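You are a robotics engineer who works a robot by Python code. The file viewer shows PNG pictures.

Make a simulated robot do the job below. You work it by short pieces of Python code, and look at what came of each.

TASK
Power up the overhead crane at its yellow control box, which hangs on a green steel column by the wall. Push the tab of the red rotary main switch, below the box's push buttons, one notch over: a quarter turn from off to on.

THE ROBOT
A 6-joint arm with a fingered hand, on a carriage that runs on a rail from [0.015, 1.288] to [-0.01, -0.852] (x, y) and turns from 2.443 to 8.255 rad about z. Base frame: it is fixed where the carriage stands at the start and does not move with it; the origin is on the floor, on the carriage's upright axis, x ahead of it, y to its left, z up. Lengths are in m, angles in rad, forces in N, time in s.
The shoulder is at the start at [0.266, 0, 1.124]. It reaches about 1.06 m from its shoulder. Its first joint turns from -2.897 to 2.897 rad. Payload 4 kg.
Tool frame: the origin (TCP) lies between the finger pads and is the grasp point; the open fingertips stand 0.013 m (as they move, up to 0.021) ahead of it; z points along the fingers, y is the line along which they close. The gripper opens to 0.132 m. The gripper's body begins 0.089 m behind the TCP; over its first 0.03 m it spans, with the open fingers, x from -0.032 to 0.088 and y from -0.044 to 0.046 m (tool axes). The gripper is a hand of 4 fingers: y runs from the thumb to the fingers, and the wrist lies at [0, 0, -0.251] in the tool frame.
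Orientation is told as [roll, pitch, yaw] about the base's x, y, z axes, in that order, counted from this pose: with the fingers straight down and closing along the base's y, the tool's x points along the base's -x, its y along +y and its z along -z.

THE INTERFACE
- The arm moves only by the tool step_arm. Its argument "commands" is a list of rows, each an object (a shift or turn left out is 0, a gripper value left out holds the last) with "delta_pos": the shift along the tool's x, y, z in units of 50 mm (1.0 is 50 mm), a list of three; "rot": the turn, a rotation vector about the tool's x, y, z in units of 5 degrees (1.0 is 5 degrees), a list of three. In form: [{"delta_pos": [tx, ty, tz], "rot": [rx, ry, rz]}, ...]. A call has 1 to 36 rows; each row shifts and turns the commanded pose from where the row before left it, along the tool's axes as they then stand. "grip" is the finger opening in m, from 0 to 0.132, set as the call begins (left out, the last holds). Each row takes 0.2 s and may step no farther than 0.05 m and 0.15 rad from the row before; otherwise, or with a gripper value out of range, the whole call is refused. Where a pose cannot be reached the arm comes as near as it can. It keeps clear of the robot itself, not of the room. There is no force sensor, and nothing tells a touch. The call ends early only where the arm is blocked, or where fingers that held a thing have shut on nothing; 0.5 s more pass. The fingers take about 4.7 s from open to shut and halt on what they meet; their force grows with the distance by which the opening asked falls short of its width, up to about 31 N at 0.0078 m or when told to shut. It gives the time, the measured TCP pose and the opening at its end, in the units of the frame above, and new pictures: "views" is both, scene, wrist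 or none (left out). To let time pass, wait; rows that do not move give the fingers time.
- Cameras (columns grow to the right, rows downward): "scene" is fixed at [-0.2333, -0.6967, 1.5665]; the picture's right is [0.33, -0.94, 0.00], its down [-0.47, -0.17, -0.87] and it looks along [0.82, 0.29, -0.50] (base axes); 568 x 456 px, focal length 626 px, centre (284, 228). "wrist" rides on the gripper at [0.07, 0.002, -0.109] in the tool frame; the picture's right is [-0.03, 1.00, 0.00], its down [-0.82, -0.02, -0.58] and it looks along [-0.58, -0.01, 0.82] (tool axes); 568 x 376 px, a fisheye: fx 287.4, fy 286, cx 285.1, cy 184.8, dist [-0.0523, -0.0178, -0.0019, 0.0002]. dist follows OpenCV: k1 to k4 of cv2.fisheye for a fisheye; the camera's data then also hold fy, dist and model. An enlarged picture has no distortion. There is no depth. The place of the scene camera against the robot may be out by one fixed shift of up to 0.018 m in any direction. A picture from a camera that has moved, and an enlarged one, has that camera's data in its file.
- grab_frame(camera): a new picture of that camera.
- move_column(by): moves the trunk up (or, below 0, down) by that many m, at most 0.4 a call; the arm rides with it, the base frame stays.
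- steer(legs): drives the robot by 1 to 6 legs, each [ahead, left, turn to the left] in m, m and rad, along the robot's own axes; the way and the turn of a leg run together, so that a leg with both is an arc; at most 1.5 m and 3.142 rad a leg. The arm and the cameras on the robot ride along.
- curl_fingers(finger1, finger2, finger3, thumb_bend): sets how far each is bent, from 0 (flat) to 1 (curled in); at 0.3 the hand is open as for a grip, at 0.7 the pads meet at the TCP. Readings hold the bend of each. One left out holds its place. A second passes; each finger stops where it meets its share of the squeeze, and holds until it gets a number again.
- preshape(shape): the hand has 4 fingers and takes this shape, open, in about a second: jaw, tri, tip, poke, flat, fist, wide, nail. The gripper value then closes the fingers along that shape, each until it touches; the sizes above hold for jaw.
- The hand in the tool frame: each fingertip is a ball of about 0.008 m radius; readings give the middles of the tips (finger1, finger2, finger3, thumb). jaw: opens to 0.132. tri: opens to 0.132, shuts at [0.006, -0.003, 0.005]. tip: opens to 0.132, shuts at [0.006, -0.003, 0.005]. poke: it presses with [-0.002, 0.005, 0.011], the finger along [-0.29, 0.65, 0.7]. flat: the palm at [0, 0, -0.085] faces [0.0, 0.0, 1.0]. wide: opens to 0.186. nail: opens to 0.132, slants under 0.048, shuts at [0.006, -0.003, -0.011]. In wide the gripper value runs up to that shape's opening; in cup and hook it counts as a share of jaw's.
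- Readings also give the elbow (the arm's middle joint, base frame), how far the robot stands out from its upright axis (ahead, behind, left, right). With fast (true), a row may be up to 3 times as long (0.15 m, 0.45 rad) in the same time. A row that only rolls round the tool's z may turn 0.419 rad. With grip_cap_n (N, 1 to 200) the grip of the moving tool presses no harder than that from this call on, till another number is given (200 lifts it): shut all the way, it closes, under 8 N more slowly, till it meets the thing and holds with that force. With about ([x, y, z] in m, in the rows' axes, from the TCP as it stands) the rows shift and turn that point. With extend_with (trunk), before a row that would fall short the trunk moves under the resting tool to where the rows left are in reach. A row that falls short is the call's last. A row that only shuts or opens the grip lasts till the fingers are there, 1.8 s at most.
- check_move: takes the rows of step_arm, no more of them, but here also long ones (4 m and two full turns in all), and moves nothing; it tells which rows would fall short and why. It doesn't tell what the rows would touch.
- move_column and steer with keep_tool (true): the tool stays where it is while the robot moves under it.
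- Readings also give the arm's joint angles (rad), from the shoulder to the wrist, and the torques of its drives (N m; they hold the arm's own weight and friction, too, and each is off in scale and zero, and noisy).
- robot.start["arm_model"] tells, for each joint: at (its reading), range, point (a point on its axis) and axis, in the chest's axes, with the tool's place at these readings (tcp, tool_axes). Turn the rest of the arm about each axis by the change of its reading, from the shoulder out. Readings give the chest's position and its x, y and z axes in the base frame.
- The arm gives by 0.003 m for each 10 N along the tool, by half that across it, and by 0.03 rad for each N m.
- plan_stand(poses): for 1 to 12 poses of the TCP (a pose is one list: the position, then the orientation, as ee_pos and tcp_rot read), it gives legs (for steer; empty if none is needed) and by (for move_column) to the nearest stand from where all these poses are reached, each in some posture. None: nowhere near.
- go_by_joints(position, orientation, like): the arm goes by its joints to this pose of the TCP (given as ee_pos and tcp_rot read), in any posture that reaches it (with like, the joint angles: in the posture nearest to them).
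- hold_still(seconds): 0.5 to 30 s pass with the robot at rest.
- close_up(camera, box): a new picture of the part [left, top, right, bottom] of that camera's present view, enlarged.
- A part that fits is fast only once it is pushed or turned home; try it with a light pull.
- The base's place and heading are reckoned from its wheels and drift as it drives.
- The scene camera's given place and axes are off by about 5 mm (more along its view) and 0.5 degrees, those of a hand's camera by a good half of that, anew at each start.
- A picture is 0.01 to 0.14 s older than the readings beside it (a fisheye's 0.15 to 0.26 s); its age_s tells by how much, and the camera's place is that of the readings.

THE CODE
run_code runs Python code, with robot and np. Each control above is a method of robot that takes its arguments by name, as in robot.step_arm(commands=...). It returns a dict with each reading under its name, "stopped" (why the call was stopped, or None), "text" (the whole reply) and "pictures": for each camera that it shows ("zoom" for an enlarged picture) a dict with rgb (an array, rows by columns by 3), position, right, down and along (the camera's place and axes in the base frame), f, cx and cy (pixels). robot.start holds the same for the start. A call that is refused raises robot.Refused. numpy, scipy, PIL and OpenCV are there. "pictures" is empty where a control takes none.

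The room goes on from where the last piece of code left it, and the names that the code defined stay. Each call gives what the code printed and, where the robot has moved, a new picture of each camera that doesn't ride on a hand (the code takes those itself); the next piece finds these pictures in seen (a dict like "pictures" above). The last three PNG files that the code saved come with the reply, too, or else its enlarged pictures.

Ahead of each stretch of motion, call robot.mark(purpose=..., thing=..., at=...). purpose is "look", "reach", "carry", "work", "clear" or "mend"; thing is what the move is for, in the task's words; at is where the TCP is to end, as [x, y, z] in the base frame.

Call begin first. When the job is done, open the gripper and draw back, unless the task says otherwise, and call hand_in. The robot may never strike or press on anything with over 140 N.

Request:
begin()

```text
The code runs in /workdir/runs/start0.
t: 0.0
ee_pos: [0.0876, -0.4884, 1.2057]
tcp_rot: [-0.001, -0.001, 0.0]
grip_width: 0.1318
shape: jaw
bend: [0.3, 0.3, 0.3, 0.3]
fingertips: [[0.0183, 0.0742, 0.0047], [-0.018, 0.0745, 0.0051], [-0.0179, -0.0743, 0.0054], [0.0177, -0.074, 0.0055]]
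joint angles: [1.918, 0.26, 0.0, 1.597, 0.0, 1.286, 2.794]
joint torques: [-0.65, -21.14, -0.49, -4.78, 0.12, -0.27, -0.15]
elbow: [0.2154, -0.1384, 1.5225]
trunk travel left (down, up): [-0.44, 0.188]
robot x, y, heading: [0.0005, -0.0015, -0.001]
stands out: [0.366, 0.3, 1.52, 1.083]
chest position: [0.2654, 0.0001, 1.1235]
chest axes: [[1.0, 0.0, 0.0], [0.0, 1.0, 0.0], [0.0, 0.0, 1.0]]
at 0 s; pictures: scene
```

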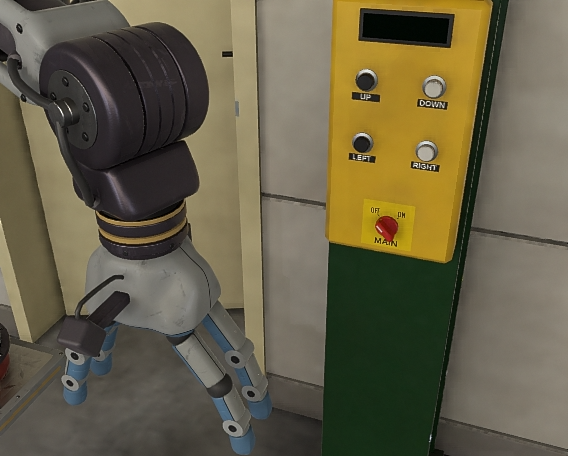

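```python
from PIL import Image
print({k:v for k,v in robot.start.items() if k not in('pictures','text')})
p=robot.start['pictures']['scene']
print({k:v for k,v in p.items() if k!='rgb'})
r=robot.close_up(camera='scene',box=[340,185,435,261])
z1=r['pictures']['zoom']; Image.fromarray(z1['rgb']).save('z1.png')
print({k:v for k,v in z1.items() if k!='rgb'}, z1['rgb'].shape)
r=robot.close_up(camera='scene',box=[240,0,568,280])
z2=r['pictures']['zoom']; Image.fromarray(z2['rgb']).save('z2.png')
r=robot.grab_frame(camera='wrist')
w0=r['pictures']['wrist']; Image.fromarray(w0['rgb']).save('w0.png')
print({k:v for k,v in w0.items() if k!='rgb'})
```

```text
{'stopped': None, 't': 0.0, 'ee_pos': [0.0876, -0.4884, 1.2057], 'tcp_rot': [-0.001, -0.001, 0.0], 'grip_width': 0.1318, 'shape': 'jaw', 'bend': [0.3, 0.3, 0.3, 0.3], 'fingertips': [[0.0183, 0.0742, 0.0047], [-0.018, 0.0745, 0.0051], [-0.0179, -0.0743, 0.0054], [0.0177, -0.074, 0.0055]], 'joint angles': [1.918, 0.26, 0.0, 1.597, 0.0, 1.286, 2.794], 'joint torques': [-0.65, -21.14, -0.49, -4.78, 0.12, -0.27, -0.15], 'elbow': [0.2154, -0.1384, 1.5225], 'trunk travel left (down, up)': [-0.44, 0.188], 'robot x, y, heading': [0.0005, -0.0015, -0.001], 'stands out': [0.366, 0.3, 1.52, 1.083], 'chest position': [0.2654, 0.0001, 1.1235], 'chest axes': [[1.0, 0.0, 0.0], [0.0, 1.0, 0.0], [0.0, 0.0, 1.0]], 'arm_model': {'at': [1.91847, 0.25918, 0.0, 1.59663, 0.0, 1.28561, 2.79392], 'range': [[-2.86234, 2.86234], [-1.46608, 2.05949], [0.0, 0.0], [0.03491, 2.56563], [-2.86234, 2.86234], [-2.00713, 2.00713], [-3.00197, 3.00197]], 'point': [[0.0, 0.0, -0.1625], [0.0, 0.0, 0.0], [-0.0111, -0.0307, 0.123], [-0.0502, -0.1386, 0.3996], [-0.0934, -0.2577, 0.4042], [-0.177, -0.4884, 0.3322], [-0.177, -0.4884, 0.2622]], 'axis': [[0.0, 0.0, -1.0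], [0.9402, -0.3407, 0.0], [0.0, 0.0, 0.0], [0.9402, -0.3407, 0.0], [-0.3269, -0.9022, -0.2813], [0.9402, -0.3407, 0.0], [-0.0001, 0.0, -1.0]], 'slides': [False, False, False, False, False, False, False], 'tcp': [-0.177, -0.4884, 0.0809], 'tool_axes': [[-1.0, 0.0, 0.0001], [0.0, 1.0, 0.0], [-0.0001, 0.0, -1.0]]}}
{'position': array([-0.2333, -0.6967,  1.5665]), 'right': array([ 0.3331, -0.9429,  0.    ]), 'down': array([-0.47  , -0.166 , -0.8669]), 'along': array([ 0.8174,  0.2888, -0.4985]), 'f': 626.4, 'cx': 284.0, 'cy': 228.0, 'age_s': 0.086}
{'position': array([-0.2333, -0.6967,  1.5665]), 'right': array([ 0.3331, -0.9429,  0.    ]), 'down': array([-0.47  , -0.166 , -0.8669]), 'along': array([ 0.8174,  0.2888, -0.4985]), 'f': 3745.4, 'cx': -334.8, 'cy': 257.9, 'age_s': 0.086} (456, 568, 3)
{'position': array([ 0.0195, -0.4874,  1.314 ]), 'right': array([ 0.0266,  0.9997, -0.0014]), 'down': array([ 0.8165, -0.0209,  0.5769]), 'along': array([ 0.5767, -0.0166, -0.8168]), 'f': 287.4, 'cx': 285.1, 'cy': 184.8, 'fy': 286.0, 'dist': array([-0.0523, -0.0178, -0.0019,  0.0002]), 'model': 'fisheye', 'age_s': 0.231}
at 0 s; pictures: z1.png, z2.png, w0.png
```

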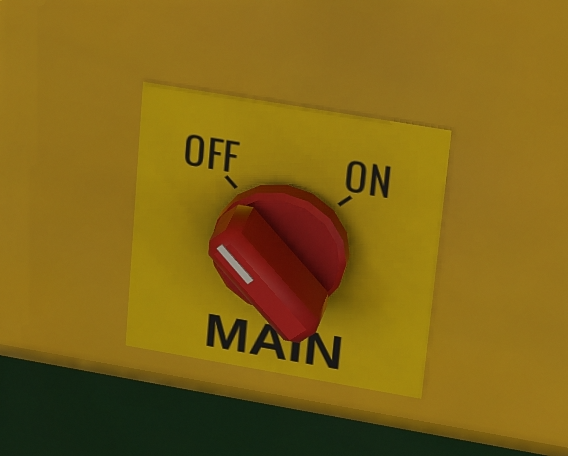

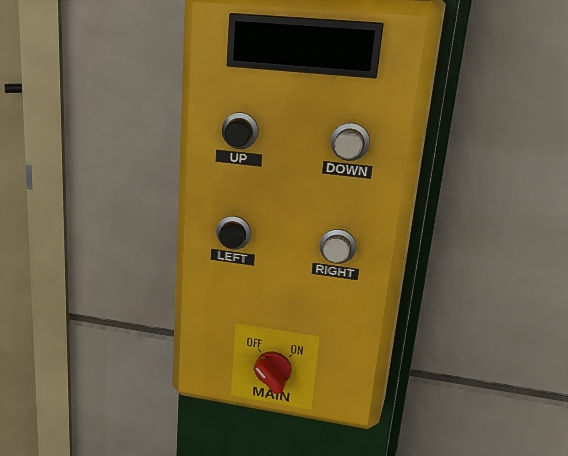

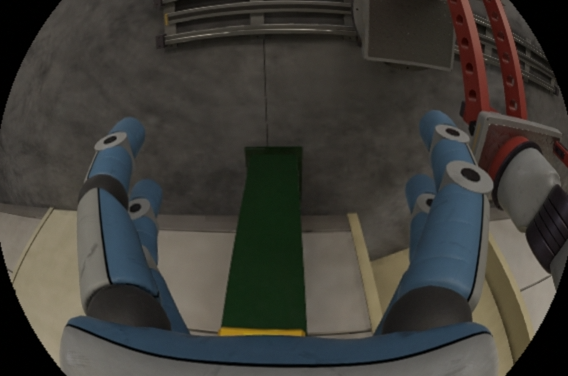

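```python
import cv2
def ray(p,u,v):
    if p.get('model')=='fisheye':
        K=np.array([[p['f'],0,p['cx']],[0,p['fy'],p['cy']],[0,0,1]])
        x,y=cv2.fisheye.undistortPoints(np.array([[[u,v]]],float),K,np.array(p['dist'],float))[0,0]
    else:
        x=(u-p['cx'])/p['f'];y=(v-p['cy'])/p['f']
    d=x*np.array(p['right'])+y*np.array(p['down'])+np.array(p['along'])
    return np.array(p['position']),d/np.linalg.norm(d)
def proj(p,P):
    d=np.array(P)-p['position']; c=np.array([d@p['right'],d@p['down'],d@p['along']])
    if p.get('model')=='fisheye':
        K=np.array([[p['f'],0,p['cx']],[0,p['fy'],p['cy']],[0,0,1]])
        return cv2.fisheye.projectPoints(c.reshape(1,1,3),np.zeros(3),np.zeros(3),K,np.array(p['dist'],float))[0][0,0]
    return np.array([p['cx']+p['f']*c[0]/c[2],p['cy']+p['f']*c[1]/c[2]])
def tri(rays):
    A=np.zeros((3,3));b=np.zeros(3)
    for o,d in rays:
        M=np.eye(3)-np.outer(d,d);A+=M;b+=M@o
    P=np.linalg.solve(A,b)
    return P,[np.linalg.norm(np.cross(P-o,d)) for o,d in rays]
def hit(r,n,c):
    o,d=r;n=np.array(n,float);return o+d*(c-o@n)/(d@n)
for uv in[(246,147),(302,147)]:
    print(hit(ray(w0,*uv),[0,0,1],0))
r=robot.close_up(camera='wrist',box=[200,270,330,356])
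wz=r['pictures']['zoom']; Image.fromarray(wz['rgb']).save('wz.png')
print({k:v for k,v in wz.items() if k!='rgb'})
r=robot.close_up(camera='wrist',box=[220,120,330,193])
wz2=r['pictures']['zoom']; Image.fromarray(wz2['rgb']).save('wz2.png')
r=robot.close_up(camera='scene',box=[310,170,480,306])
z3=r['pictures']['zoom']; Image.fromarray(z3['rgb']).save('z3.png')
```

```text
[ 0.70093076 -0.71042931  0.        ]
[ 7.09733053e-01 -4.20578923e-01 -2.22044605e-16]
{'position': array([ 0.0195, -0.4874,  1.314 ]), 'right': array([ 0.0266,  0.9997, -0.0014]), 'down': array([ 0.8165, -0.0209,  0.5769]), 'along': array([ 0.5767, -0.0166, -0.8168]), 'f': 1032.7, 'cx': 376.1, 'cy': -256.0, 'age_s': 0.231}
at 0 s; pictures: wz.png, wz2.png, z3.png
```

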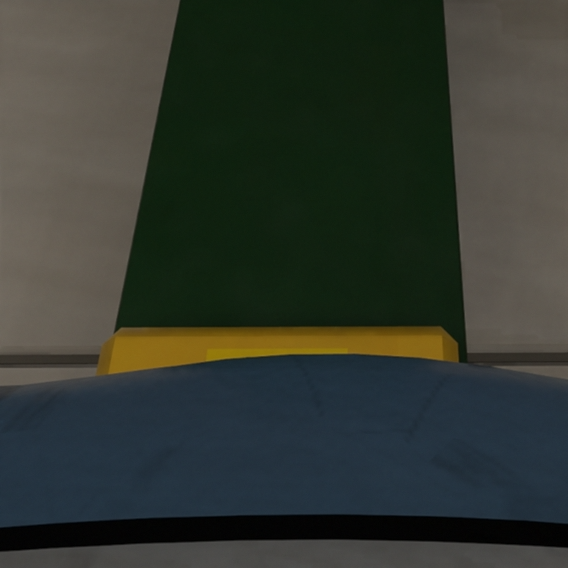

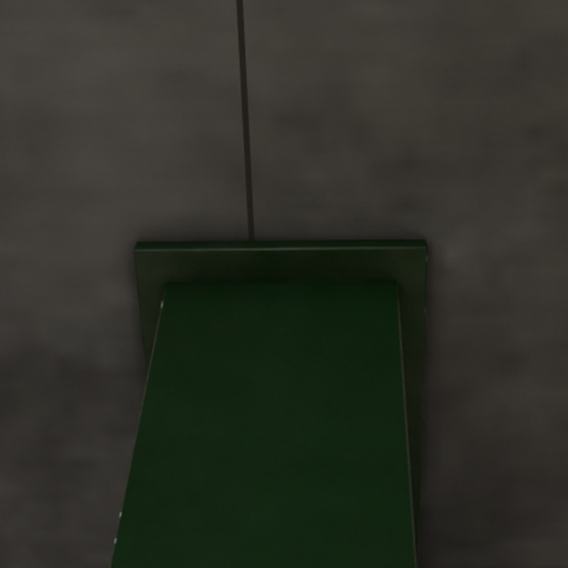

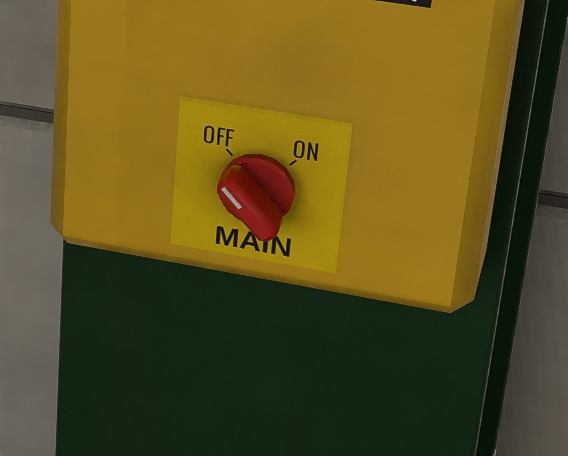

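```python
print(tri([ray(wz,207,349),ray(z1,421,398)]))
print(tri([ray(wz,348,348),ray(z1,126,346)]))
print(tri([ray(wz,121,327),ray(z3,451,313)]))
print(tri([ray(wz,440,326),ray(z3,66,241)]))
for uv in[(136,241),(426,239)]:
    print(hit(ray(wz2,*uv),[0,0,1],0))
for uv in[(167,283),(397,282)]:
    print(hit(ray(wz2,*uv),[0,0,1],0.02))
for X in(0.58,0.6,0.62):
    print(X,[hit(ray(z1,*uv),[1,0,0],X).round(4) for uv in[(143,81),(451,130),(421,398),(126,346)]])
```

```text
(array([ 0.64774698, -0.60273439,  1.02742437]), [np.float64(0.00040663784489902905), np.float64(0.00040663784489898314)])
(array([ 0.64689752, -0.52103753,  1.02802453]), [np.float64(0.0005360356384068331), np.float64(0.0005360356384066425)])
(array([ 0.66043029, -0.6587487 ,  1.0085506 ]), [np.float64(0.00037236880503702997), np.float64(0.00037236880503687504)])
(array([ 0.65108007, -0.46683213,  1.01531978]), [np.float64(0.0004129120127011037), np.float64(0.0004129120127011554)])
[ 7.02251046e-01 -7.14609633e-01  2.22044605e-16]
[ 0.70765756 -0.41689702  0.        ]
[ 0.74101774 -0.68441915  0.02      ]
[ 0.74596285 -0.44738851  0.02      ]
0.58 [array([ 0.58  , -0.5341,  1.1446]), array([ 0.58  , -0.6097,  1.1443]), array([ 0.58  , -0.6101,  1.0685]), array([ 0.58  , -0.5346,  1.0684])]
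0.6 [array([ 0.6   , -0.5301,  1.1343]), array([ 0.6   , -0.6075,  1.134 ]), array([ 0.6   , -0.608 ,  1.0562]), array([ 0.6   , -0.5306,  1.0562])]
0.62 [array([ 0.62  , -0.5261,  1.1239]), array([ 0.62  , -0.6054,  1.1236]), array([ 0.62  , -0.6058,  1.044 ]), array([ 0.62  , -0.5266,  1.044 ])]
at 0 s; pictures: none, as the robot has not moved
```

```python
X0=0.647
f=lambda uv,X=X0: hit(ray(z1,*uv),[1,0,0],X).round(4)
cs=np.array([f(uv) for uv in[(143,81),(451,130),(421,398),(126,346)]]);print(cs,cs.mean(0))
print([f(uv) for uv in[(226,176),(236,188),(351,197),(339,205)]])
r=robot.close_up(camera='scene',box=[368,210,406,246])
z4=r['pictures']['zoom']
im=z4['rgb'].astype(float); im=np.clip((im/255)**0.7*255*1.2,0,255).astype(np.uint8)
Image.fromarray(im).resize((im.shape[1]*2,im.shape[0]*2),Image.LANCZOS).save('z4.png'); print(im.shape)
for h in(0.02,0.025,0.03):
    print(h,[f(uv,X0-h) for uv in[(219,246),(251,282),(300,338),(212,240)]])
```

```text
[[ 0.647  -0.5207  1.1099]
 [ 0.647  -0.6025  1.1096]
 [ 0.647  -0.603   1.0275]
 [ 0.647  -0.5212  1.0274]] [ 0.647   -0.56185  1.0686 ]
[array([ 0.647 , -0.545 ,  1.0855]), array([ 0.647 , -0.5479,  1.0823]), array([ 0.647 , -0.5786,  1.0852]), array([ 0.647 , -0.5757,  1.0823])]
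(456, 568, 3)
0.02 [array([ 0.627 , -0.5481,  1.0752]), array([ 0.627 , -0.5574,  1.066 ]), array([ 0.627 , -0.5718,  1.0516]), array([ 0.627 , -0.5462,  1.0767])]
0.025 [array([ 0.622 , -0.549 ,  1.0781]), array([ 0.622 , -0.5583,  1.0689]), array([ 0.622 , -0.5725,  1.0546]), array([ 0.622 , -0.547 ,  1.0795])]
0.03 [array([ 0.617 , -0.5499,  1.0809]), array([ 0.617 , -0.5591,  1.0718]), array([ 0.617 , -0.5732,  1.0575]), array([ 0.617 , -0.5479,  1.0824])]
at 0 s; pictures: z4.png
```

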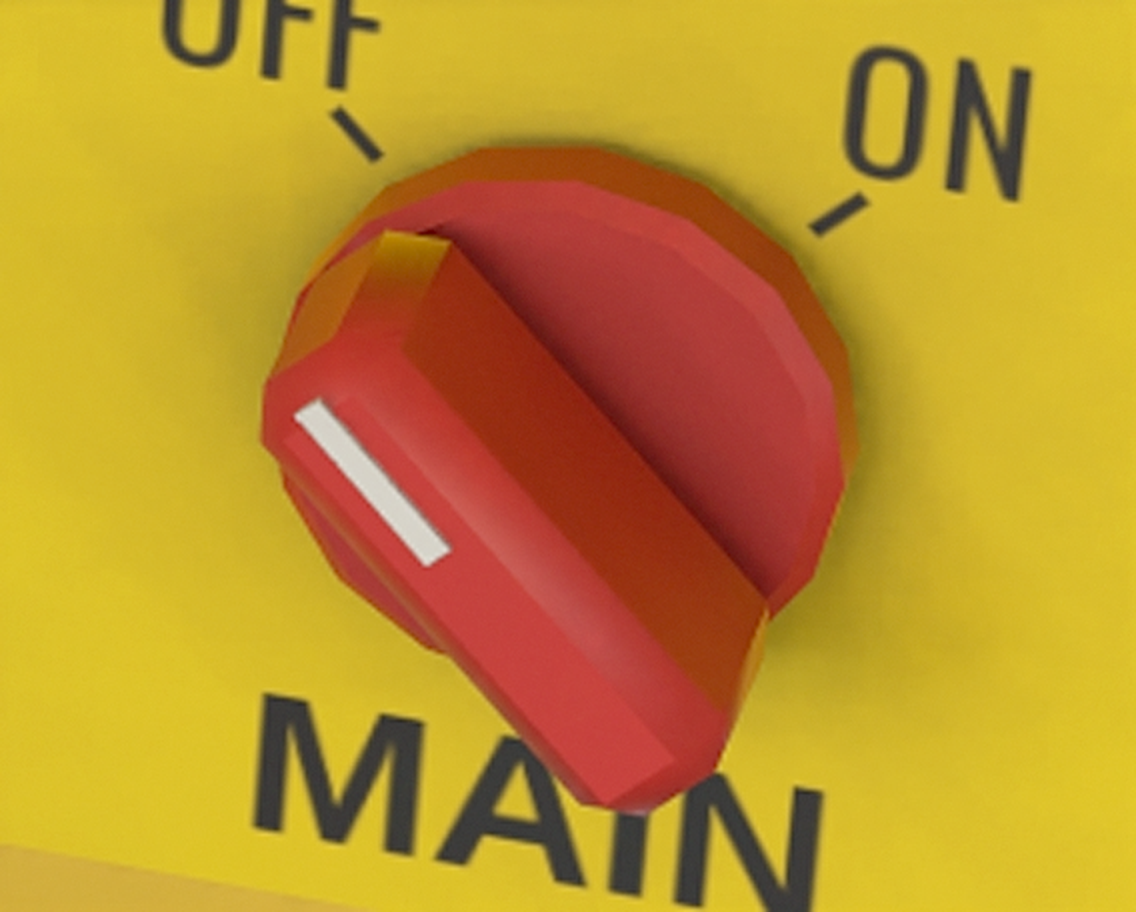

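```python
robot.mark(purpose='reach',thing='tab of the red rotary main switch',at=[0.618,-0.562,1.069])
r=robot.preshape(shape='poke'); print(r['text'])
r=robot.close_up(camera='scene',box=[20,220,310,456])
Image.fromarray(r['pictures']['zoom']['rgb']).save('h.png'); hz=r['pictures']['zoom']
r=robot.grab_frame(camera='wrist')
w1=r['pictures']['wrist']; Image.fromarray(w1['rgb']).resize((1136,752),Image.LANCZOS).save('w1.png')
```

```text
t: 1.6
ee_pos: [0.0875, -0.4884, 1.2057]
tcp_rot: [-0.001, -0.001, 0.0]
grip_width: 0.0
shape: poke
bend: [0.79, 0.81, 0.81, 0.32]
fingertips: [[0.0185, 0.0113, -0.0291], [-0.0179, 0.0085, -0.0295], [-0.018, -0.0092, -0.0317], [0.0013, 0.0011, 0.0049]]
joint angles: [1.918, 0.26, 0.0, 1.597, 0.0, 1.286, 2.794]
joint torques: [-0.97, -21.72, -0.22, -4.74, 0.03, -0.36, -0.2]
elbow: [0.2154, -0.1384, 1.5225]
trunk travel left (down, up): [-0.44, 0.188]
robot x, y, heading: [0.0005, -0.0015, -0.001]
stands out: [0.366, 0.3, 1.52, 1.083]
chest position: [0.2654, 0.0001, 1.1235]
chest axes: [[1.0, 0.0, 0.0], [0.0, 1.0, 0.0], [0.0, 0.0, 1.0]]
at 2 s; pictures: scene, h.png, w1.png
```

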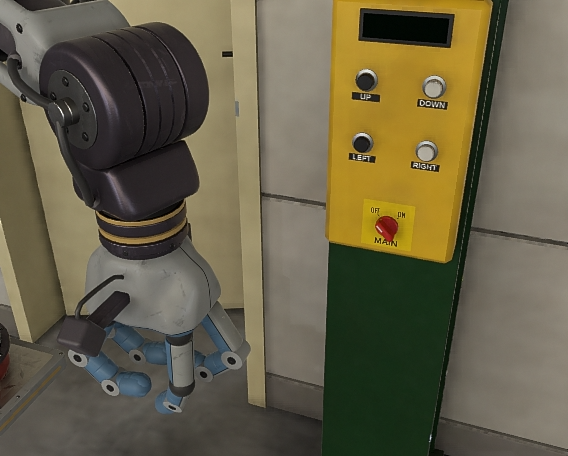

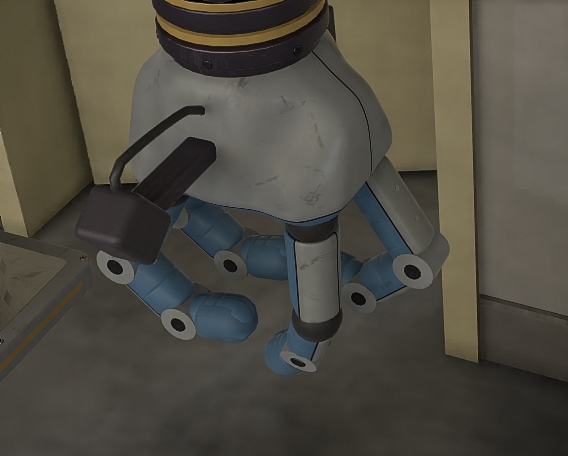

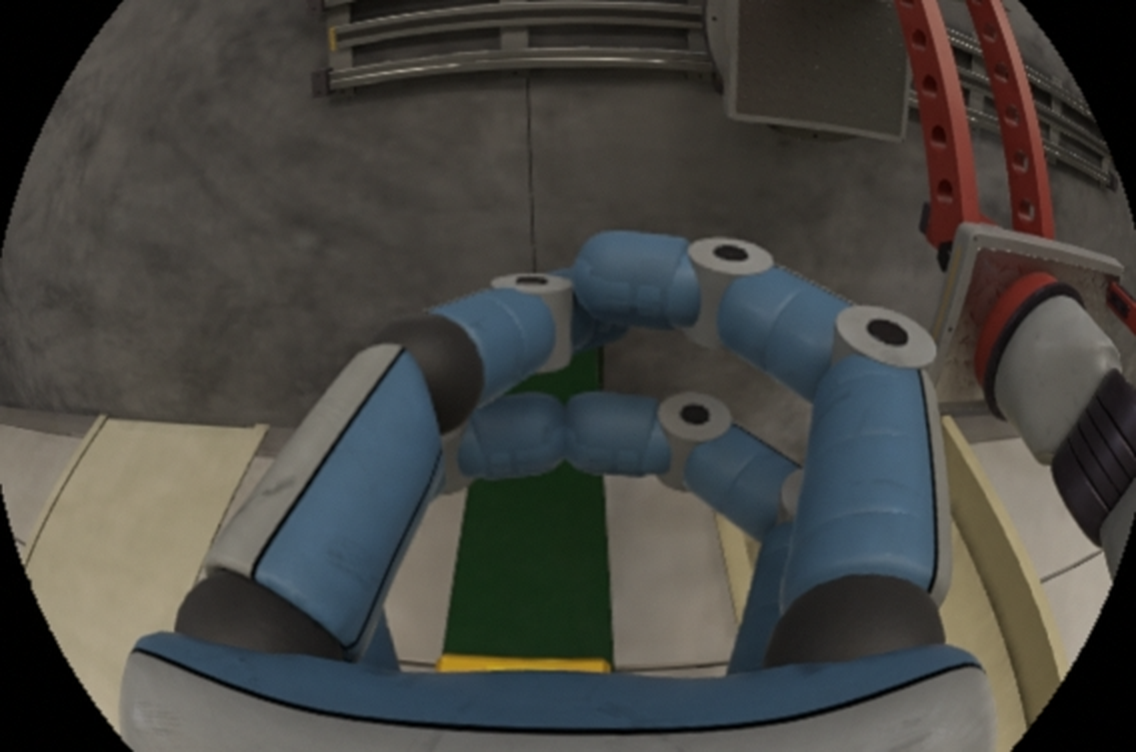

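```python
from scipy.spatial.transform import Rotation as Ro, Slerp
R0=np.diag([-1.,1,-1])
def pose(r): return np.array(r['ee_pos']),Ro.from_euler('xyz',r['tcp_rot']).as_matrix()@R0
def rows_from(p,R,poses):
    out=[]
    for q,S in poses:
        out.append({'delta_pos':(R.T@(q-p)/0.05).tolist(),'rot':(Ro.from_matrix(R.T@S).as_rotvec()/np.radians(5)).tolist()})
        p,R=q,S
    return out
def line(p,R,q,S,n):
    sl=Slerp([0,1],Ro.from_matrix([R,S]))
    ss=[(1-np.cos(np.pi*(i+1)/n))/2 for i in range(n)]
    return [(p+(q-p)*s,sl(min(s,1)).as_matrix()) for s in ss]
Rn=np.array([[0,0,-1.],[0,1,0],[1,0,0]]).T
Rw=Ro.from_euler('z',-12,degrees=True).as_matrix()@Rn@Ro.from_euler('z',-10,degrees=True).as_matrix()
print('finger dir',Rw@np.array([-.29,.65,.7]))
p_s,R_s=pose({'ee_pos':[0.0875,-0.4884,1.2057],'tcp_rot':[-0.001,-0.001,0]})
P1=np.array([0.47,-0.562,1.095])
rows1=rows_from(p_s,R_s,line(p_s,R_s,P1,Rw,18))
print(max(np.linalg.norm(x['rot'])*np.radians(5) for x in rows1))
extra=rows_from(P1,Rw,[(np.array([0.59,-0.583,1.073]),Rw),(np.array([0.622,-0.583,1.073]),Rw),(np.array([0.622,-0.563,1.05]),Rw)])
print(robot.check_move(commands=rows1+extra)['text'])
# own IK along the path
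am=robot.start['arm_model']; ch=np.array(robot.start['chest position'])
def fk(q):
    p=np.array(am['tcp']);R=np.array(am['tool_axes']).T
    for i in range(6,-1,-1):
        a=np.array(am['axis'][i])
        if not a.any(): continue
        M=Ro.from_rotvec(a/np.linalg.norm(a)*(q[i]-am['at'][i])).as_matrix();c=np.array(am['point'][i])
        p=c+M@(p-c);R=M@R
    return p+ch,R
from scipy.optimize import least_squares
q=np.array(am['at'])
for P,S in line(p_s,R_s,P1,Rw,18)+[(np.array([0.622,-0.583,1.073]),Rw)]:
    q0=q.copy()
    def res(x):
        p,R=fk(x);return np.r_[p-P,0.3*Ro.from_matrix(R@S.T).as_rotvec(),1e-3*(x-q0)]
    q=least_squares(res,q).x;print(q.round(2))
```

```text
finger dir [0.82826281 0.52985612 0.17272293]
0.1363076378990311
every row is in reach
fingertips at the last pose, as now bent (base frame): [[0.596, -0.549, 1.029], [0.596, -0.545, 1.065], [0.591, -0.562, 1.068], [0.628, -0.564, 1.048]]
[ 1.92  0.26 -0.    1.59  0.01  1.29  2.79]
[1.92 0.26 0.   1.6  0.05 1.29 2.78]
[1.92 0.26 0.   1.61 0.11 1.28 2.76]
[1.92 0.27 0.   1.63 0.19 1.28 2.74]
[1.92 0.27 0.   1.65 0.29 1.27 2.7 ]
[1.92 0.28 0.   1.69 0.41 1.26 2.66]
[1.91 0.3  0.   1.73 0.54 1.25 2.6 ]
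[1.9  0.32 0.   1.77 0.69 1.24 2.52]
[1.89 0.35 0.   1.82 0.84 1.23 2.44]
[1.87 0.39 0.   1.87 1.   1.24 2.34]
[1.84 0.44 0.   1.91 1.15 1.26 2.23]
[1.8  0.49 0.   1.94 1.29 1.3  2.13]
[1.77 0.55 0.   1.96 1.41 1.34 2.04]
[1.73 0.6  0.   1.97 1.51 1.39 1.97]
[1.7  0.65 0.   1.97 1.59 1.44 1.91]
[1.67 0.69 0.   1.97 1.64 1.48 1.88]
[1.66 0.71 0.   1.97 1.68 1.51 1.85]
[1.65 0.72 0.   1.96 1.69 1.51 1.85]
[1.37 0.81 0.   1.86 1.94 1.38 1.84]
at 2 s; pictures: scene
```

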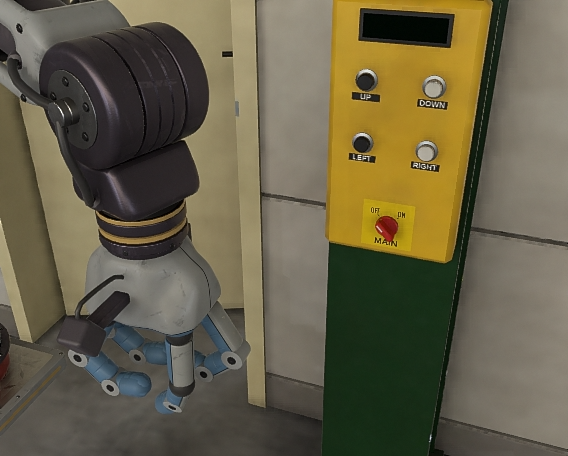

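```python
r=robot.close_up(camera='scene',box=[95,345,205,433]); cal0=r['pictures']['zoom']; Image.fromarray(cal0['rgb']).save('cal0.png')
robot.mark(purpose='reach',thing='tab of the red rotary main switch',at=P1.tolist())
r1=robot.step_arm(commands=rows1,views='both'); print(r1['text'])
w2=r1['pictures']['wrist']; Image.fromarray(w2['rgb']).resize((1136,752),Image.LANCZOS).save('w2.png')
c=proj(w2,[0.64,-0.562,1.069]);print(c)
r=robot.close_up(camera='wrist',box=[int(c[0]-62),max(0,int(c[1]-62)),int(c[0]+62),int(c[1]+62)]); wz3=r['pictures']['zoom']
Image.fromarray(wz3['rgb']).resize((1136,1136),Image.LANCZOS).save('wz3.png');print(wz3['rgb'].shape)
```

```text
t: 5.6
ee_pos: [0.4708, -0.562, 1.0932]
tcp_rot: [-1.552, -1.4, 1.342]
grip_width: 0.0
shape: poke
bend: [0.8, 0.81, 0.81, 0.31]
fingertips: [[0.0184, 0.0111, -0.0328], [-0.0186, 0.0115, -0.0328], [-0.0183, -0.0113, -0.033], [-0.0003, 0.0003, 0.0057]]
joint angles: [1.651, 0.724, 0.0, 1.965, 1.686, 1.511, 1.848]
joint torques: [0.04, -28.45, -0.11, -1.97, 0.5, 0.75, -0.12]
elbow: [0.24, -0.3093, 1.4161]
joints allow a turn about the tool's z of: [1.047, -4.712]
trunk travel left (down, up): [-0.44, 0.188]
robot x, y, heading: [0.0005, -0.0015, -0.001]
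stands out: [0.489, 0.3, 1.52, 1.083]
chest position: [0.2655, 0.0001, 1.1235]
chest axes: [[1.0, 0.0, 0.0], [0.0, 1.0, 0.0], [0.0, 0.0, 1.0]]
[325.45531985  63.39830148]
(568, 568, 3)
at 6 s; pictures: scene, cal0.png, w2.png, wz3.png
```

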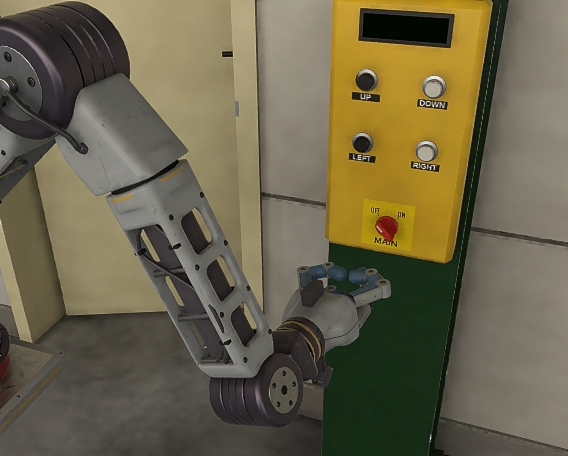

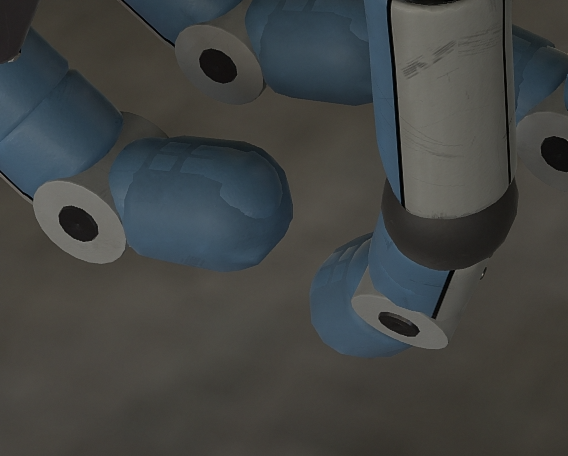

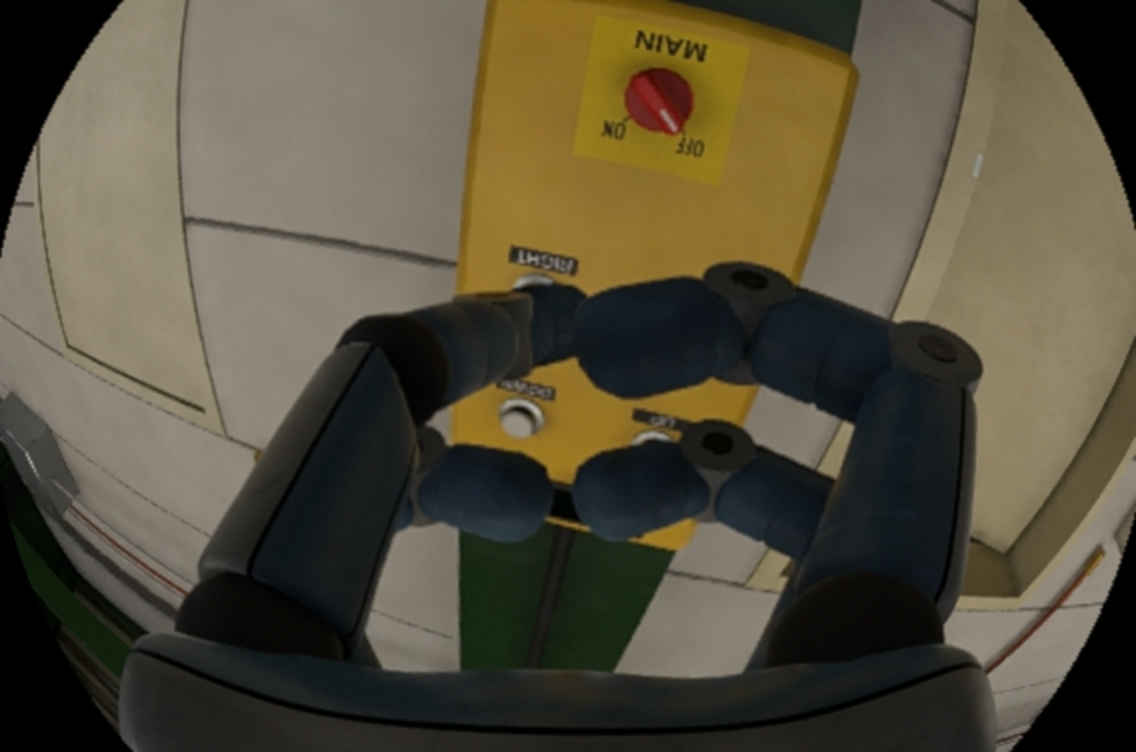

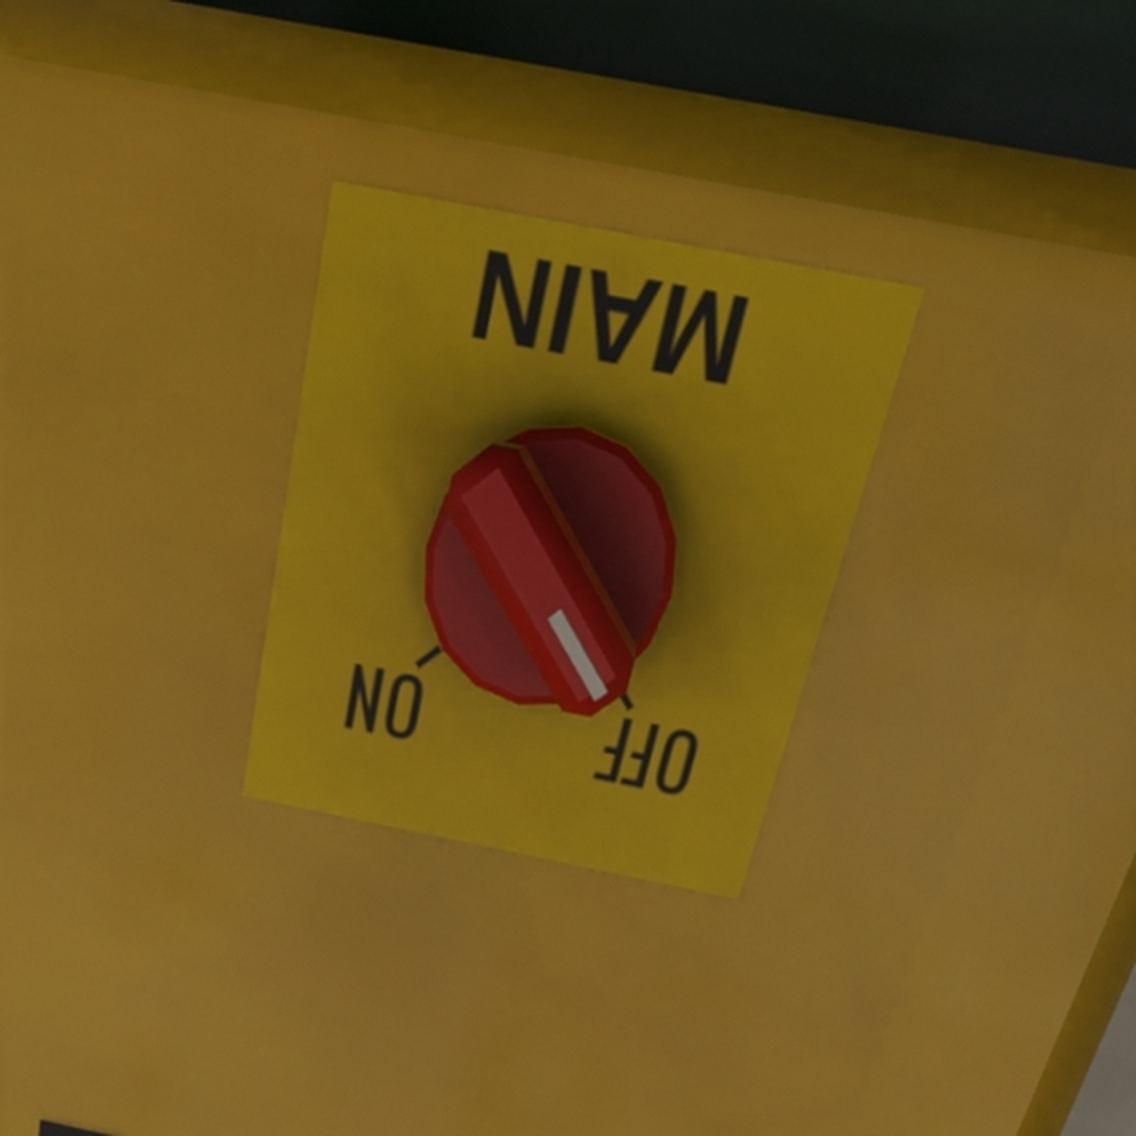

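```python
# plate corners: TL,TR,BR,BL as seen upright
sc=[(143,81),(451,130),(421,398),(126,346)]
wc=[(738/2,898/2),(243/2,795/2),(333/2,181/2),(924/2,288/2)]
for a,b in zip(sc,wc): print(tri([ray(z1,*a),ray(wz3,*b)]))
print(tri([ray(wz,207,349),ray(wz3,*wc[2])]));print(tri([ray(wz,348,348),ray(wz3,*wc[3])]))
print('pointer',tri([ray(z1,219,246),ray(wz3,600/2,697/2)]),tri([ray(z1,251,282),ray(wz3,555/2,614/2)]))
r=robot.close_up(camera='scene',box=[295,240,395,320]); cal1=r['pictures']['zoom']
print(r['text'])
from PIL import ImageDraw
def over(pic,pts,name,s=2,g=0.7,rad=0.008):
    im=np.clip((pic['rgb']/255.)**g*255*1.1,0,255).astype(np.uint8)
    I=Image.fromarray(im).resize((im.shape[1]*s,im.shape[0]*s),Image.LANCZOS);d=ImageDraw.Draw(I)
    for P in pts:
        u=proj(pic,P)*s; R=rad/((P-pic['position'])@pic['along'])*pic['f']*s
        d.ellipse([u[0]-R,u[1]-R,u[0]+R,u[1]+R],outline=(0,255,0));d.ellipse([u[0]-2,u[1]-2,u[0]+2,u[1]+2],fill=(0,255,0))
    I.save(name)
p1,R1=pose(r1)
tips1=[p1+R1@np.array(t) for t in r1['fingertips']]
over(cal1,tips1,'cal1.png')
r=robot.close_up(camera='wrist',box=[190,105,410,285]); cw1=r['pictures']['zoom']
over(cw1,tips1,'cw1.png',g=0.55)
```

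```text
(array([ 0.66916416, -0.51860663,  1.09819568]), [np.float64(0.002318700220131151), np.float64(0.0023187002201313107)])
(array([ 0.66863959, -0.60115345,  1.09792919]), [np.float64(0.001024739453575553), np.float64(0.0010247394535754925)])
(array([ 0.66504561, -0.6011105 ,  1.01636291]), [np.float64(7.227458007893076e-05), np.float64(7.227458007897392e-05)])
(array([ 0.66359202, -0.51951969,  1.01705074]), [np.float64(0.0015936327984264948), np.float64(0.001593632798426295)])
(array([ 0.67370569, -0.60497665,  1.01612255]), [np.float64(0.0022710802867230645), np.float64(0.002271080286723241)])
(array([ 0.67187205, -0.52121965,  1.01683639]), [np.float64(0.0009313227770597326), np.float64(0.0009313227770596305)])
pointer (array([ 0.637875  , -0.547922  ,  1.06866057]), [np.float64(0.0016922553357042415), np.float64(0.0016922553357044976)]) (array([ 0.63747358, -0.55690024,  1.05960164]), [np.float64(0.0011968963717008223), np.float64(0.0011968963717007266)])
5.68 times; it has an f, cx and cy of its own
at 6 s; pictures: cal1.png, cw1.png
```

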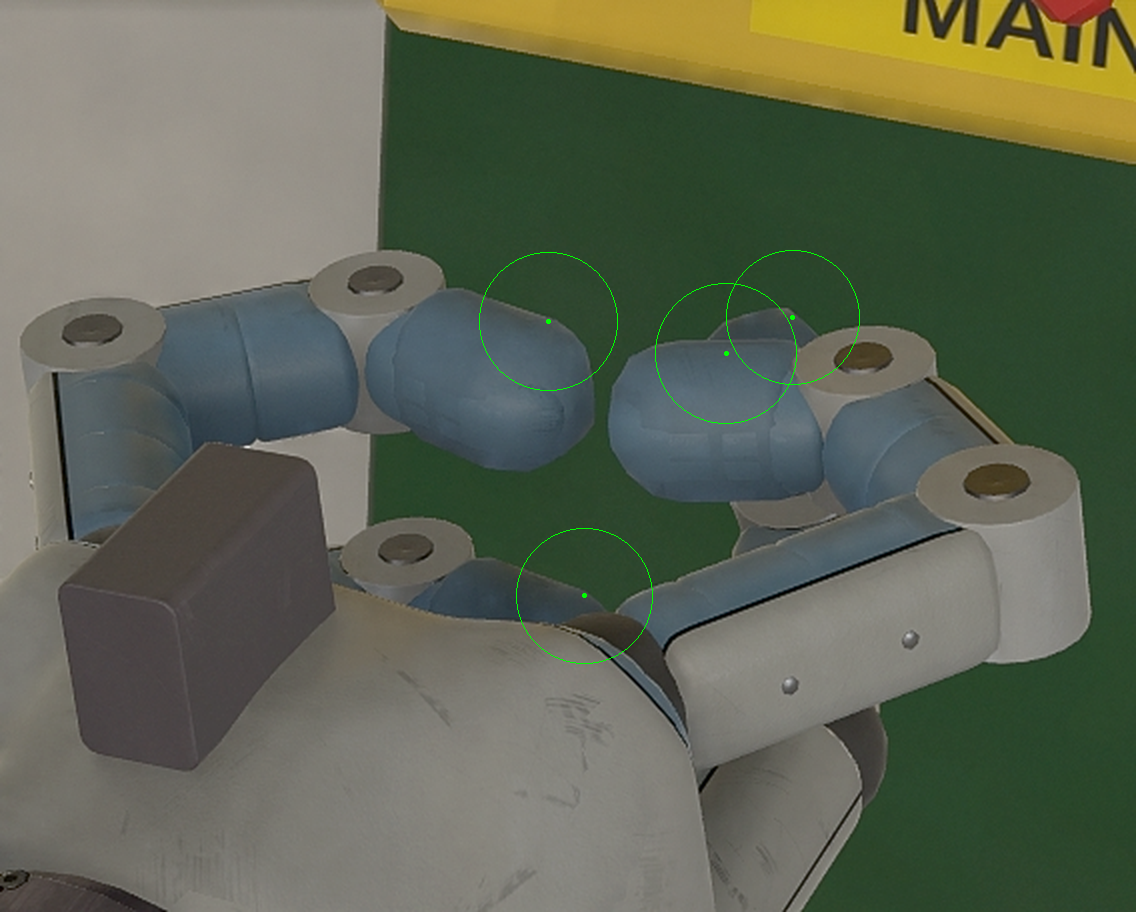

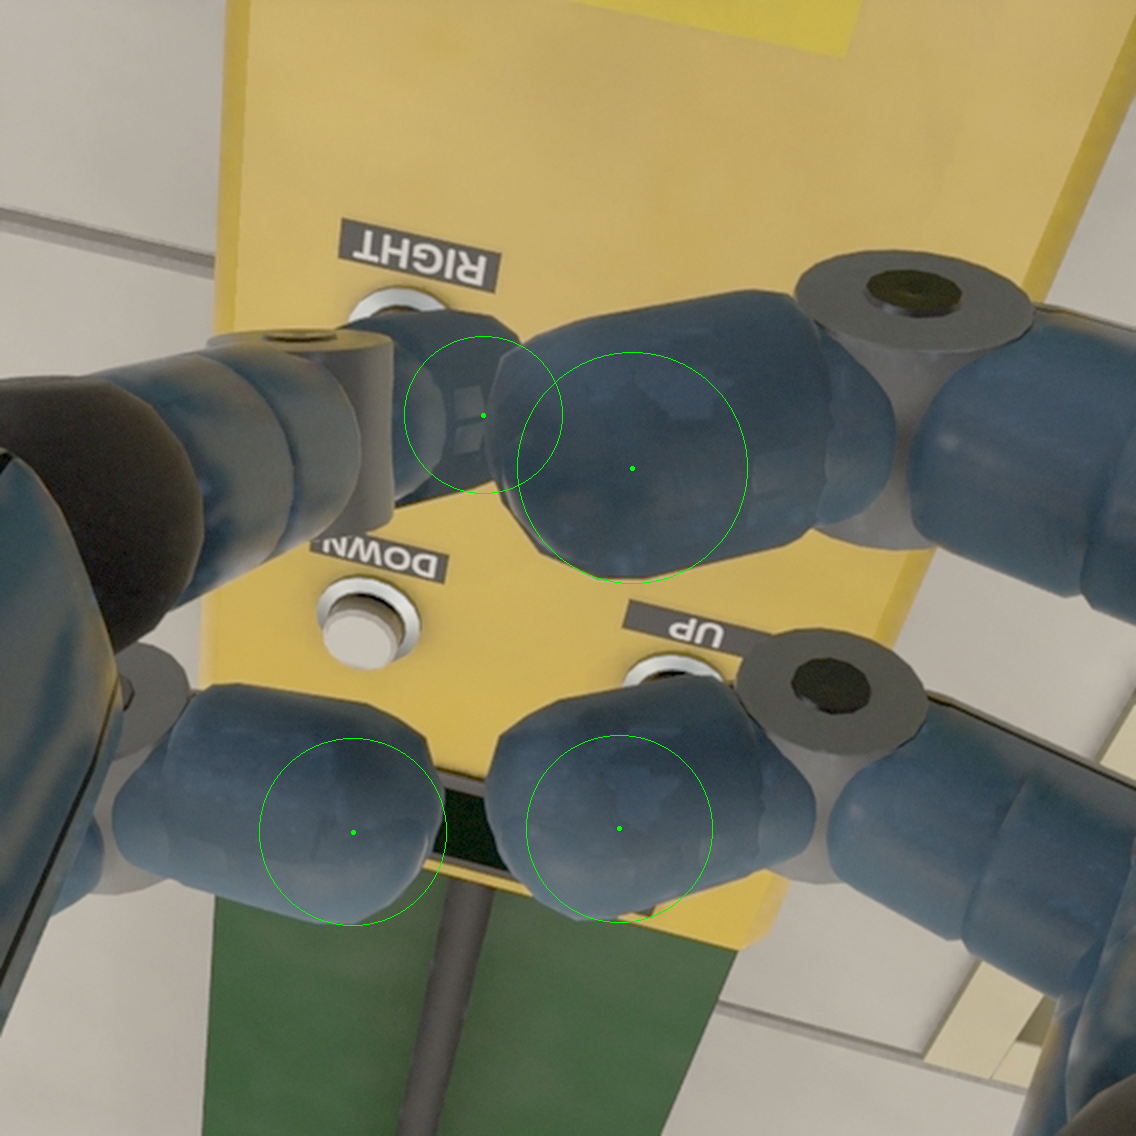

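```python
def adj_scene(pic,x):
    M=Ro.from_rotvec(x[3:6]).as_matrix();q=dict(pic)
    q['position']=pic['position']+x[:3]
    for k in('right','down','along'):q[k]=M@pic[k]
    return q
def adj_wrist(pic,x,e=np.zeros(6)):
    B=np.array([pic['right'],pic['down'],pic['along']]).T
    return adj_scene(pic,np.r_[B@x[:3]+e[:3],B@x[3:6]+e[3:]])
def plate(x):
    c=x[:3];h=x[3]/2;M=Ro.from_euler('z',x[4]).as_matrix()
    return [c+M@np.array([0,a*h,b*h]) for a,b in[(1,1),(-1,1),(-1,-1),(1,-1)]],M
wviews=[(wz,{2:(207,349),3:(348,348)}),(wz3,dict(list(enumerate(wc))+[(4,(300,348.5)),(5,(277.5,307))]))]
def resid(x,verbose=False):
    xs,xw,xp=x[:6],x[6:12],x[12:20];E=x[20:].reshape(-1,6)
    pts,M=plate(xp);u=np.array([0,1,1])/2**.5
    pts+= [xp[:3]+M@(np.array([-xp[5],0,0])+u*xp[6]),xp[:3]+M@(np.array([-xp[5],0,0])+u*xp[7])]
    out=[xs[:3]/0.01,xs[3:]/0.008,xw[:3]/0.003,xw[3:]/0.005,E[:,:3].ravel()/0.0006,E[:,3:].ravel()/0.0015]
    S=adj_scene(z1,xs)
    for P,uv in zip(pts,sc+[(219,246),(251,282)]): out.append((proj(S,P)-uv)/1.5)
    for (pic,obs),e in zip(wviews,E):
        W=adj_wrist(pic,xw,e)
        for i,uv in obs.items(): out.append((proj(W,pts[i])-uv)/1.0)
    S=adj_scene(cal1,xs)
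    for i,uv in[(1,(515,392)),(2,(690,420))]: out.append((proj(S,tips1[i])-np.array(uv)/2)/4)
    W=adj_wrist(cw1,xw)
    for i,uv in[(0,(615,448)),(1,(598,808)),(2,(333,810)),(3,(465,400))]: out.append((proj(W,tips1[i])-np.array(uv)/2)/5)
    out.append((proj(adj_scene(cal0,xs),p_s+R_s@np.array([0.0013,0.0011,0.0049]))-(368,297))/12)
    if verbose:
        for o in out: print(np.round(o,1))
    return np.concatenate(out)
def fit():
    x0=np.r_[np.zeros(12),0.667,-0.56,1.057,0.083,0,0.03,0.017,0.004,np.zeros(6*len(wviews))]
    s=least_squares(resid,x0,x_scale=0.001);resid(s.x,True)
    sd=np.sqrt(np.diag(np.linalg.inv(s.jac.T@s.jac)))
    print(s.x[:6].round(4),s.x[6:12].round(4));print(s.x[12:20].round(4),sd[12:20].round(4));return s.x
X=fit()
```

```text
[ 0.4 -0.4  0.6]
[ 0.6 -0.1 -0.2]
[ 0.4  0.4 -0.3]
[-0.4  0.8 -0.6]
[ 0.1  0.2  0.1 -0.1 -0.2 -0.1]
[ 0.2 -0.3  0.4  0.1  0.1 -0.2]
[-0.1  0.3]
[ 0.3 -0. ]
[0.1 0.2]
[-0.4 -0.4]
[0.3 0.2]
[-0.2 -0.2]
[ 0.7 -0.2]
[-0.5  0.3]
[-0.1 -0.1]
[-0.2 -0.1]
[-0.  -0.1]
[0.2 0.1]
[ 0.5 -0. ]
[-0.5  0.1]
[-0.1 -0.2]
[0.1 0.2]
[-0.4 -0.1]
[0.2 0. ]
[0.3 0.1]
[ 0.3 -0. ]
[ 0.  -0.2]
[ 0.0037 -0.0037  0.0057  0.0049 -0.0011 -0.0017] [ 0.0011  0.0013 -0.0009 -0.0021  0.0038 -0.0032]
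[ 0.6814 -0.56    1.0592  0.0849 -0.0143  0.0299  0.017   0.0038] [0.002  0.0009 0.0012 0.0006 0.0071 0.0007 0.0004 0.0003]
at 6 s; pictures: none, as the robot has not moved
```

```python
S4=adj_scene(z4,X[:6]);W3=adj_wrist(wz3,X[6:12],X[26:32])
C=X[12:15];_,M=plate(X[12:20])
def loc(P):
    d=M.T@(P-C);return np.round([-d[0],(-d[1]-d[2])/2**.5,(-d[1]+d[2])/2**.5],4) # height, toward tail, toward upper right
for h in(0.006,0.008,0.01,0.012):
    print(h,[loc(hit(ray(S4,u/2,v/2),[1,0,0],C[0]-h)) for u,v in[(450,240),(768,605),(388,232)]])
for h in(0.024,0.026,0.028):
    print(h,[loc(hit(ray(S4,u/2,v/2),[1,0,0],C[0]-h)) for u,v in[(402,348),(725,715)]],[loc(hit(ray(W3,u/2,v/2),[1,0,0],C[0]-h)) for u,v in[(519,449),(634,660),(447,505),(560,708),(492,445),(452,478)]])
print([loc(hit(ray(W3,u/2,v/2),[1,0,0],C[0]-0.03)) for u,v in[(499,468),(462,497)]])
print([loc(hit(ray(W3,u/2,v/2),[1,0,0],C[0]-0.006)) for u,v in[(676,545),(426,585),(583,427),(520,704)]])
```

```text
0.006 [array([ 0.0061, -0.0145,  0.0032]), array([0.0058, 0.0179, 0.0028]), array([ 0.0062, -0.0173,  0.0002])]
0.008 [array([ 0.0081, -0.0151,  0.0042]), array([0.0078, 0.0173, 0.0039]), array([ 0.0082, -0.0178,  0.0012])]
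0.01 [array([ 0.0101, -0.0156,  0.0052]), array([0.0098, 0.0167, 0.0049]), array([ 0.0102, -0.0184,  0.0023])]
0.012 [array([ 0.0121, -0.0161,  0.0063]), array([0.0118, 0.0161, 0.006 ]), array([ 0.0122, -0.0189,  0.0033])]
0.024 [array([ 0.0241, -0.0152,  0.0048]), array([0.0238, 0.0171, 0.0046])] [array([ 0.0239,  0.0164, -0.0061]), array([ 0.0242, -0.016 , -0.0058]), array([0.0238, 0.0164, 0.0058]), array([ 0.0241, -0.0156,  0.0063]), array([ 0.0238,  0.019 , -0.0033]), array([0.0238, 0.0188, 0.0034])]
0.026 [array([ 0.0261, -0.0157,  0.0059]), array([0.0258, 0.0165, 0.0057])] [array([ 0.0259,  0.0164, -0.0062]), array([ 0.0262, -0.0158, -0.006 ]), array([0.0258, 0.0164, 0.0055]), array([ 0.0261, -0.0154,  0.006 ]), array([ 0.0258,  0.0189, -0.0035]), array([0.0258, 0.0188, 0.0032])]
0.028 [array([ 0.0281, -0.0162,  0.0069]), array([0.0278, 0.0159, 0.0067])] [array([ 0.0279,  0.0164, -0.0064]), array([ 0.0282, -0.0156, -0.0061]), array([0.0278, 0.0164, 0.0053]), array([ 0.0281, -0.0151,  0.0058]), array([ 0.0278,  0.0189, -0.0036]), array([0.0278, 0.0188, 0.003 ])]
[array([ 0.0299,  0.0161, -0.0032]), array([0.0298, 0.0161, 0.0028])]
[array([ 0.0063, -0.0079, -0.0172]), array([0.0057, 0.009 , 0.0164]), array([ 0.006 ,  0.0132, -0.0137]), array([ 0.006 , -0.0136,  0.0133])]
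at 6 s; pictures: none, as the robot has not moved
```

```python
tipT=np.array([0,0.0003,0.0055])
def ball(theta,r_,s_,h):
    Q=Ro.from_euler('x',theta,degrees=True).as_matrix()
    t=np.array([0,-1,-1])/2**.5; n=np.array([0,1,-1])/2**.5
    return C+M@(Q@(r_*t-s_*n)+np.array([-h,0,0]))
P2=ball(0,0.0135,0.0185,0.055)-Rw@tipT;print(P2)
robot.mark(purpose='reach',thing='tab of the red rotary main switch',at=P2.tolist())
r2=robot.step_arm(commands=rows_from(P1,Rw,line(P1,Rw,P2,Rw,8)),views='both');print(r2['text'])
w3=r2['pictures']['wrist']
c=proj(w3,C);print(c)
r=robot.close_up(camera='wrist',box=[int(c[0]-95),max(0,int(c[1]-95)),int(c[0]+95),int(c[1]+95)]); wz4=r['pictures']['zoom']
pts,_=plate(X[12:20]);W4=adj_wrist(wz4,X[6:12]);print([proj(W4,P)*2 for P in pts])
over(W4,[],'wz4.png')
p2,R2=pose(r2);tips2=[p2+R2@np.array(t) for t in r2['fingertips']]
print(Ro.from_matrix(R2@Rw.T).as_rotvec(),Ro.from_matrix(R1@Rw.T).as_rotvec())
r=robot.close_up(camera='scene',box=[340,190,440,270]); cal2=r['pictures']['zoom']
over(adj_scene(cal2,X[:6]),tips2,'cal2.png')
```

```text
[ 0.62063443 -0.58095815  1.06275655]
t: 7.5
ee_pos: [0.6224, -0.5805, 1.0618]
tcp_rot: [-1.55, -1.399, 1.34]
grip_width: 0.0
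shape: poke
bend: [0.8, 0.81, 0.81, 0.31]
fingertips: [[0.0184, 0.0111, -0.0328], [-0.0186, 0.0115, -0.0328], [-0.0183, -0.0113, -0.033], [-0.0003, 0.0003, 0.0057]]
joint angles: [1.365, 0.824, 0.0, 1.862, 1.946, 1.389, 1.822]
joint torques: [0.13, -31.05, 0.01, -2.44, 0.53, 0.74, -0.13]
elbow: [0.3382, -0.3294, 1.3849]
joints allow a turn about the tool's z of: [1.047, -4.712]
trunk travel left (down, up): [-0.44, 0.188]
robot x, y, heading: [0.0005, -0.0015, -0.001]
stands out: [0.64, 0.3, 1.52, 1.083]
chest position: [0.2655, 0.0001, 1.1235]
chest axes: [[1.0, 0.0, -0.0001], [0.0, 1.0, 0.0], [0.0001, 0.0, 1.0]]
[337.94854773 127.30044781]
[array([685.76453127, 981.13245465]), array([127.67304884, 849.87213118]), array([205.62345269, 227.24965964]), array([947.58565403, 375.46809011])]
[ 0.00345279  0.00289921 -0.00087147] [ 0.00434905  0.00233992 -0.00083993]
at 8 s; pictures: scene, wz4.png, cal2.png
```

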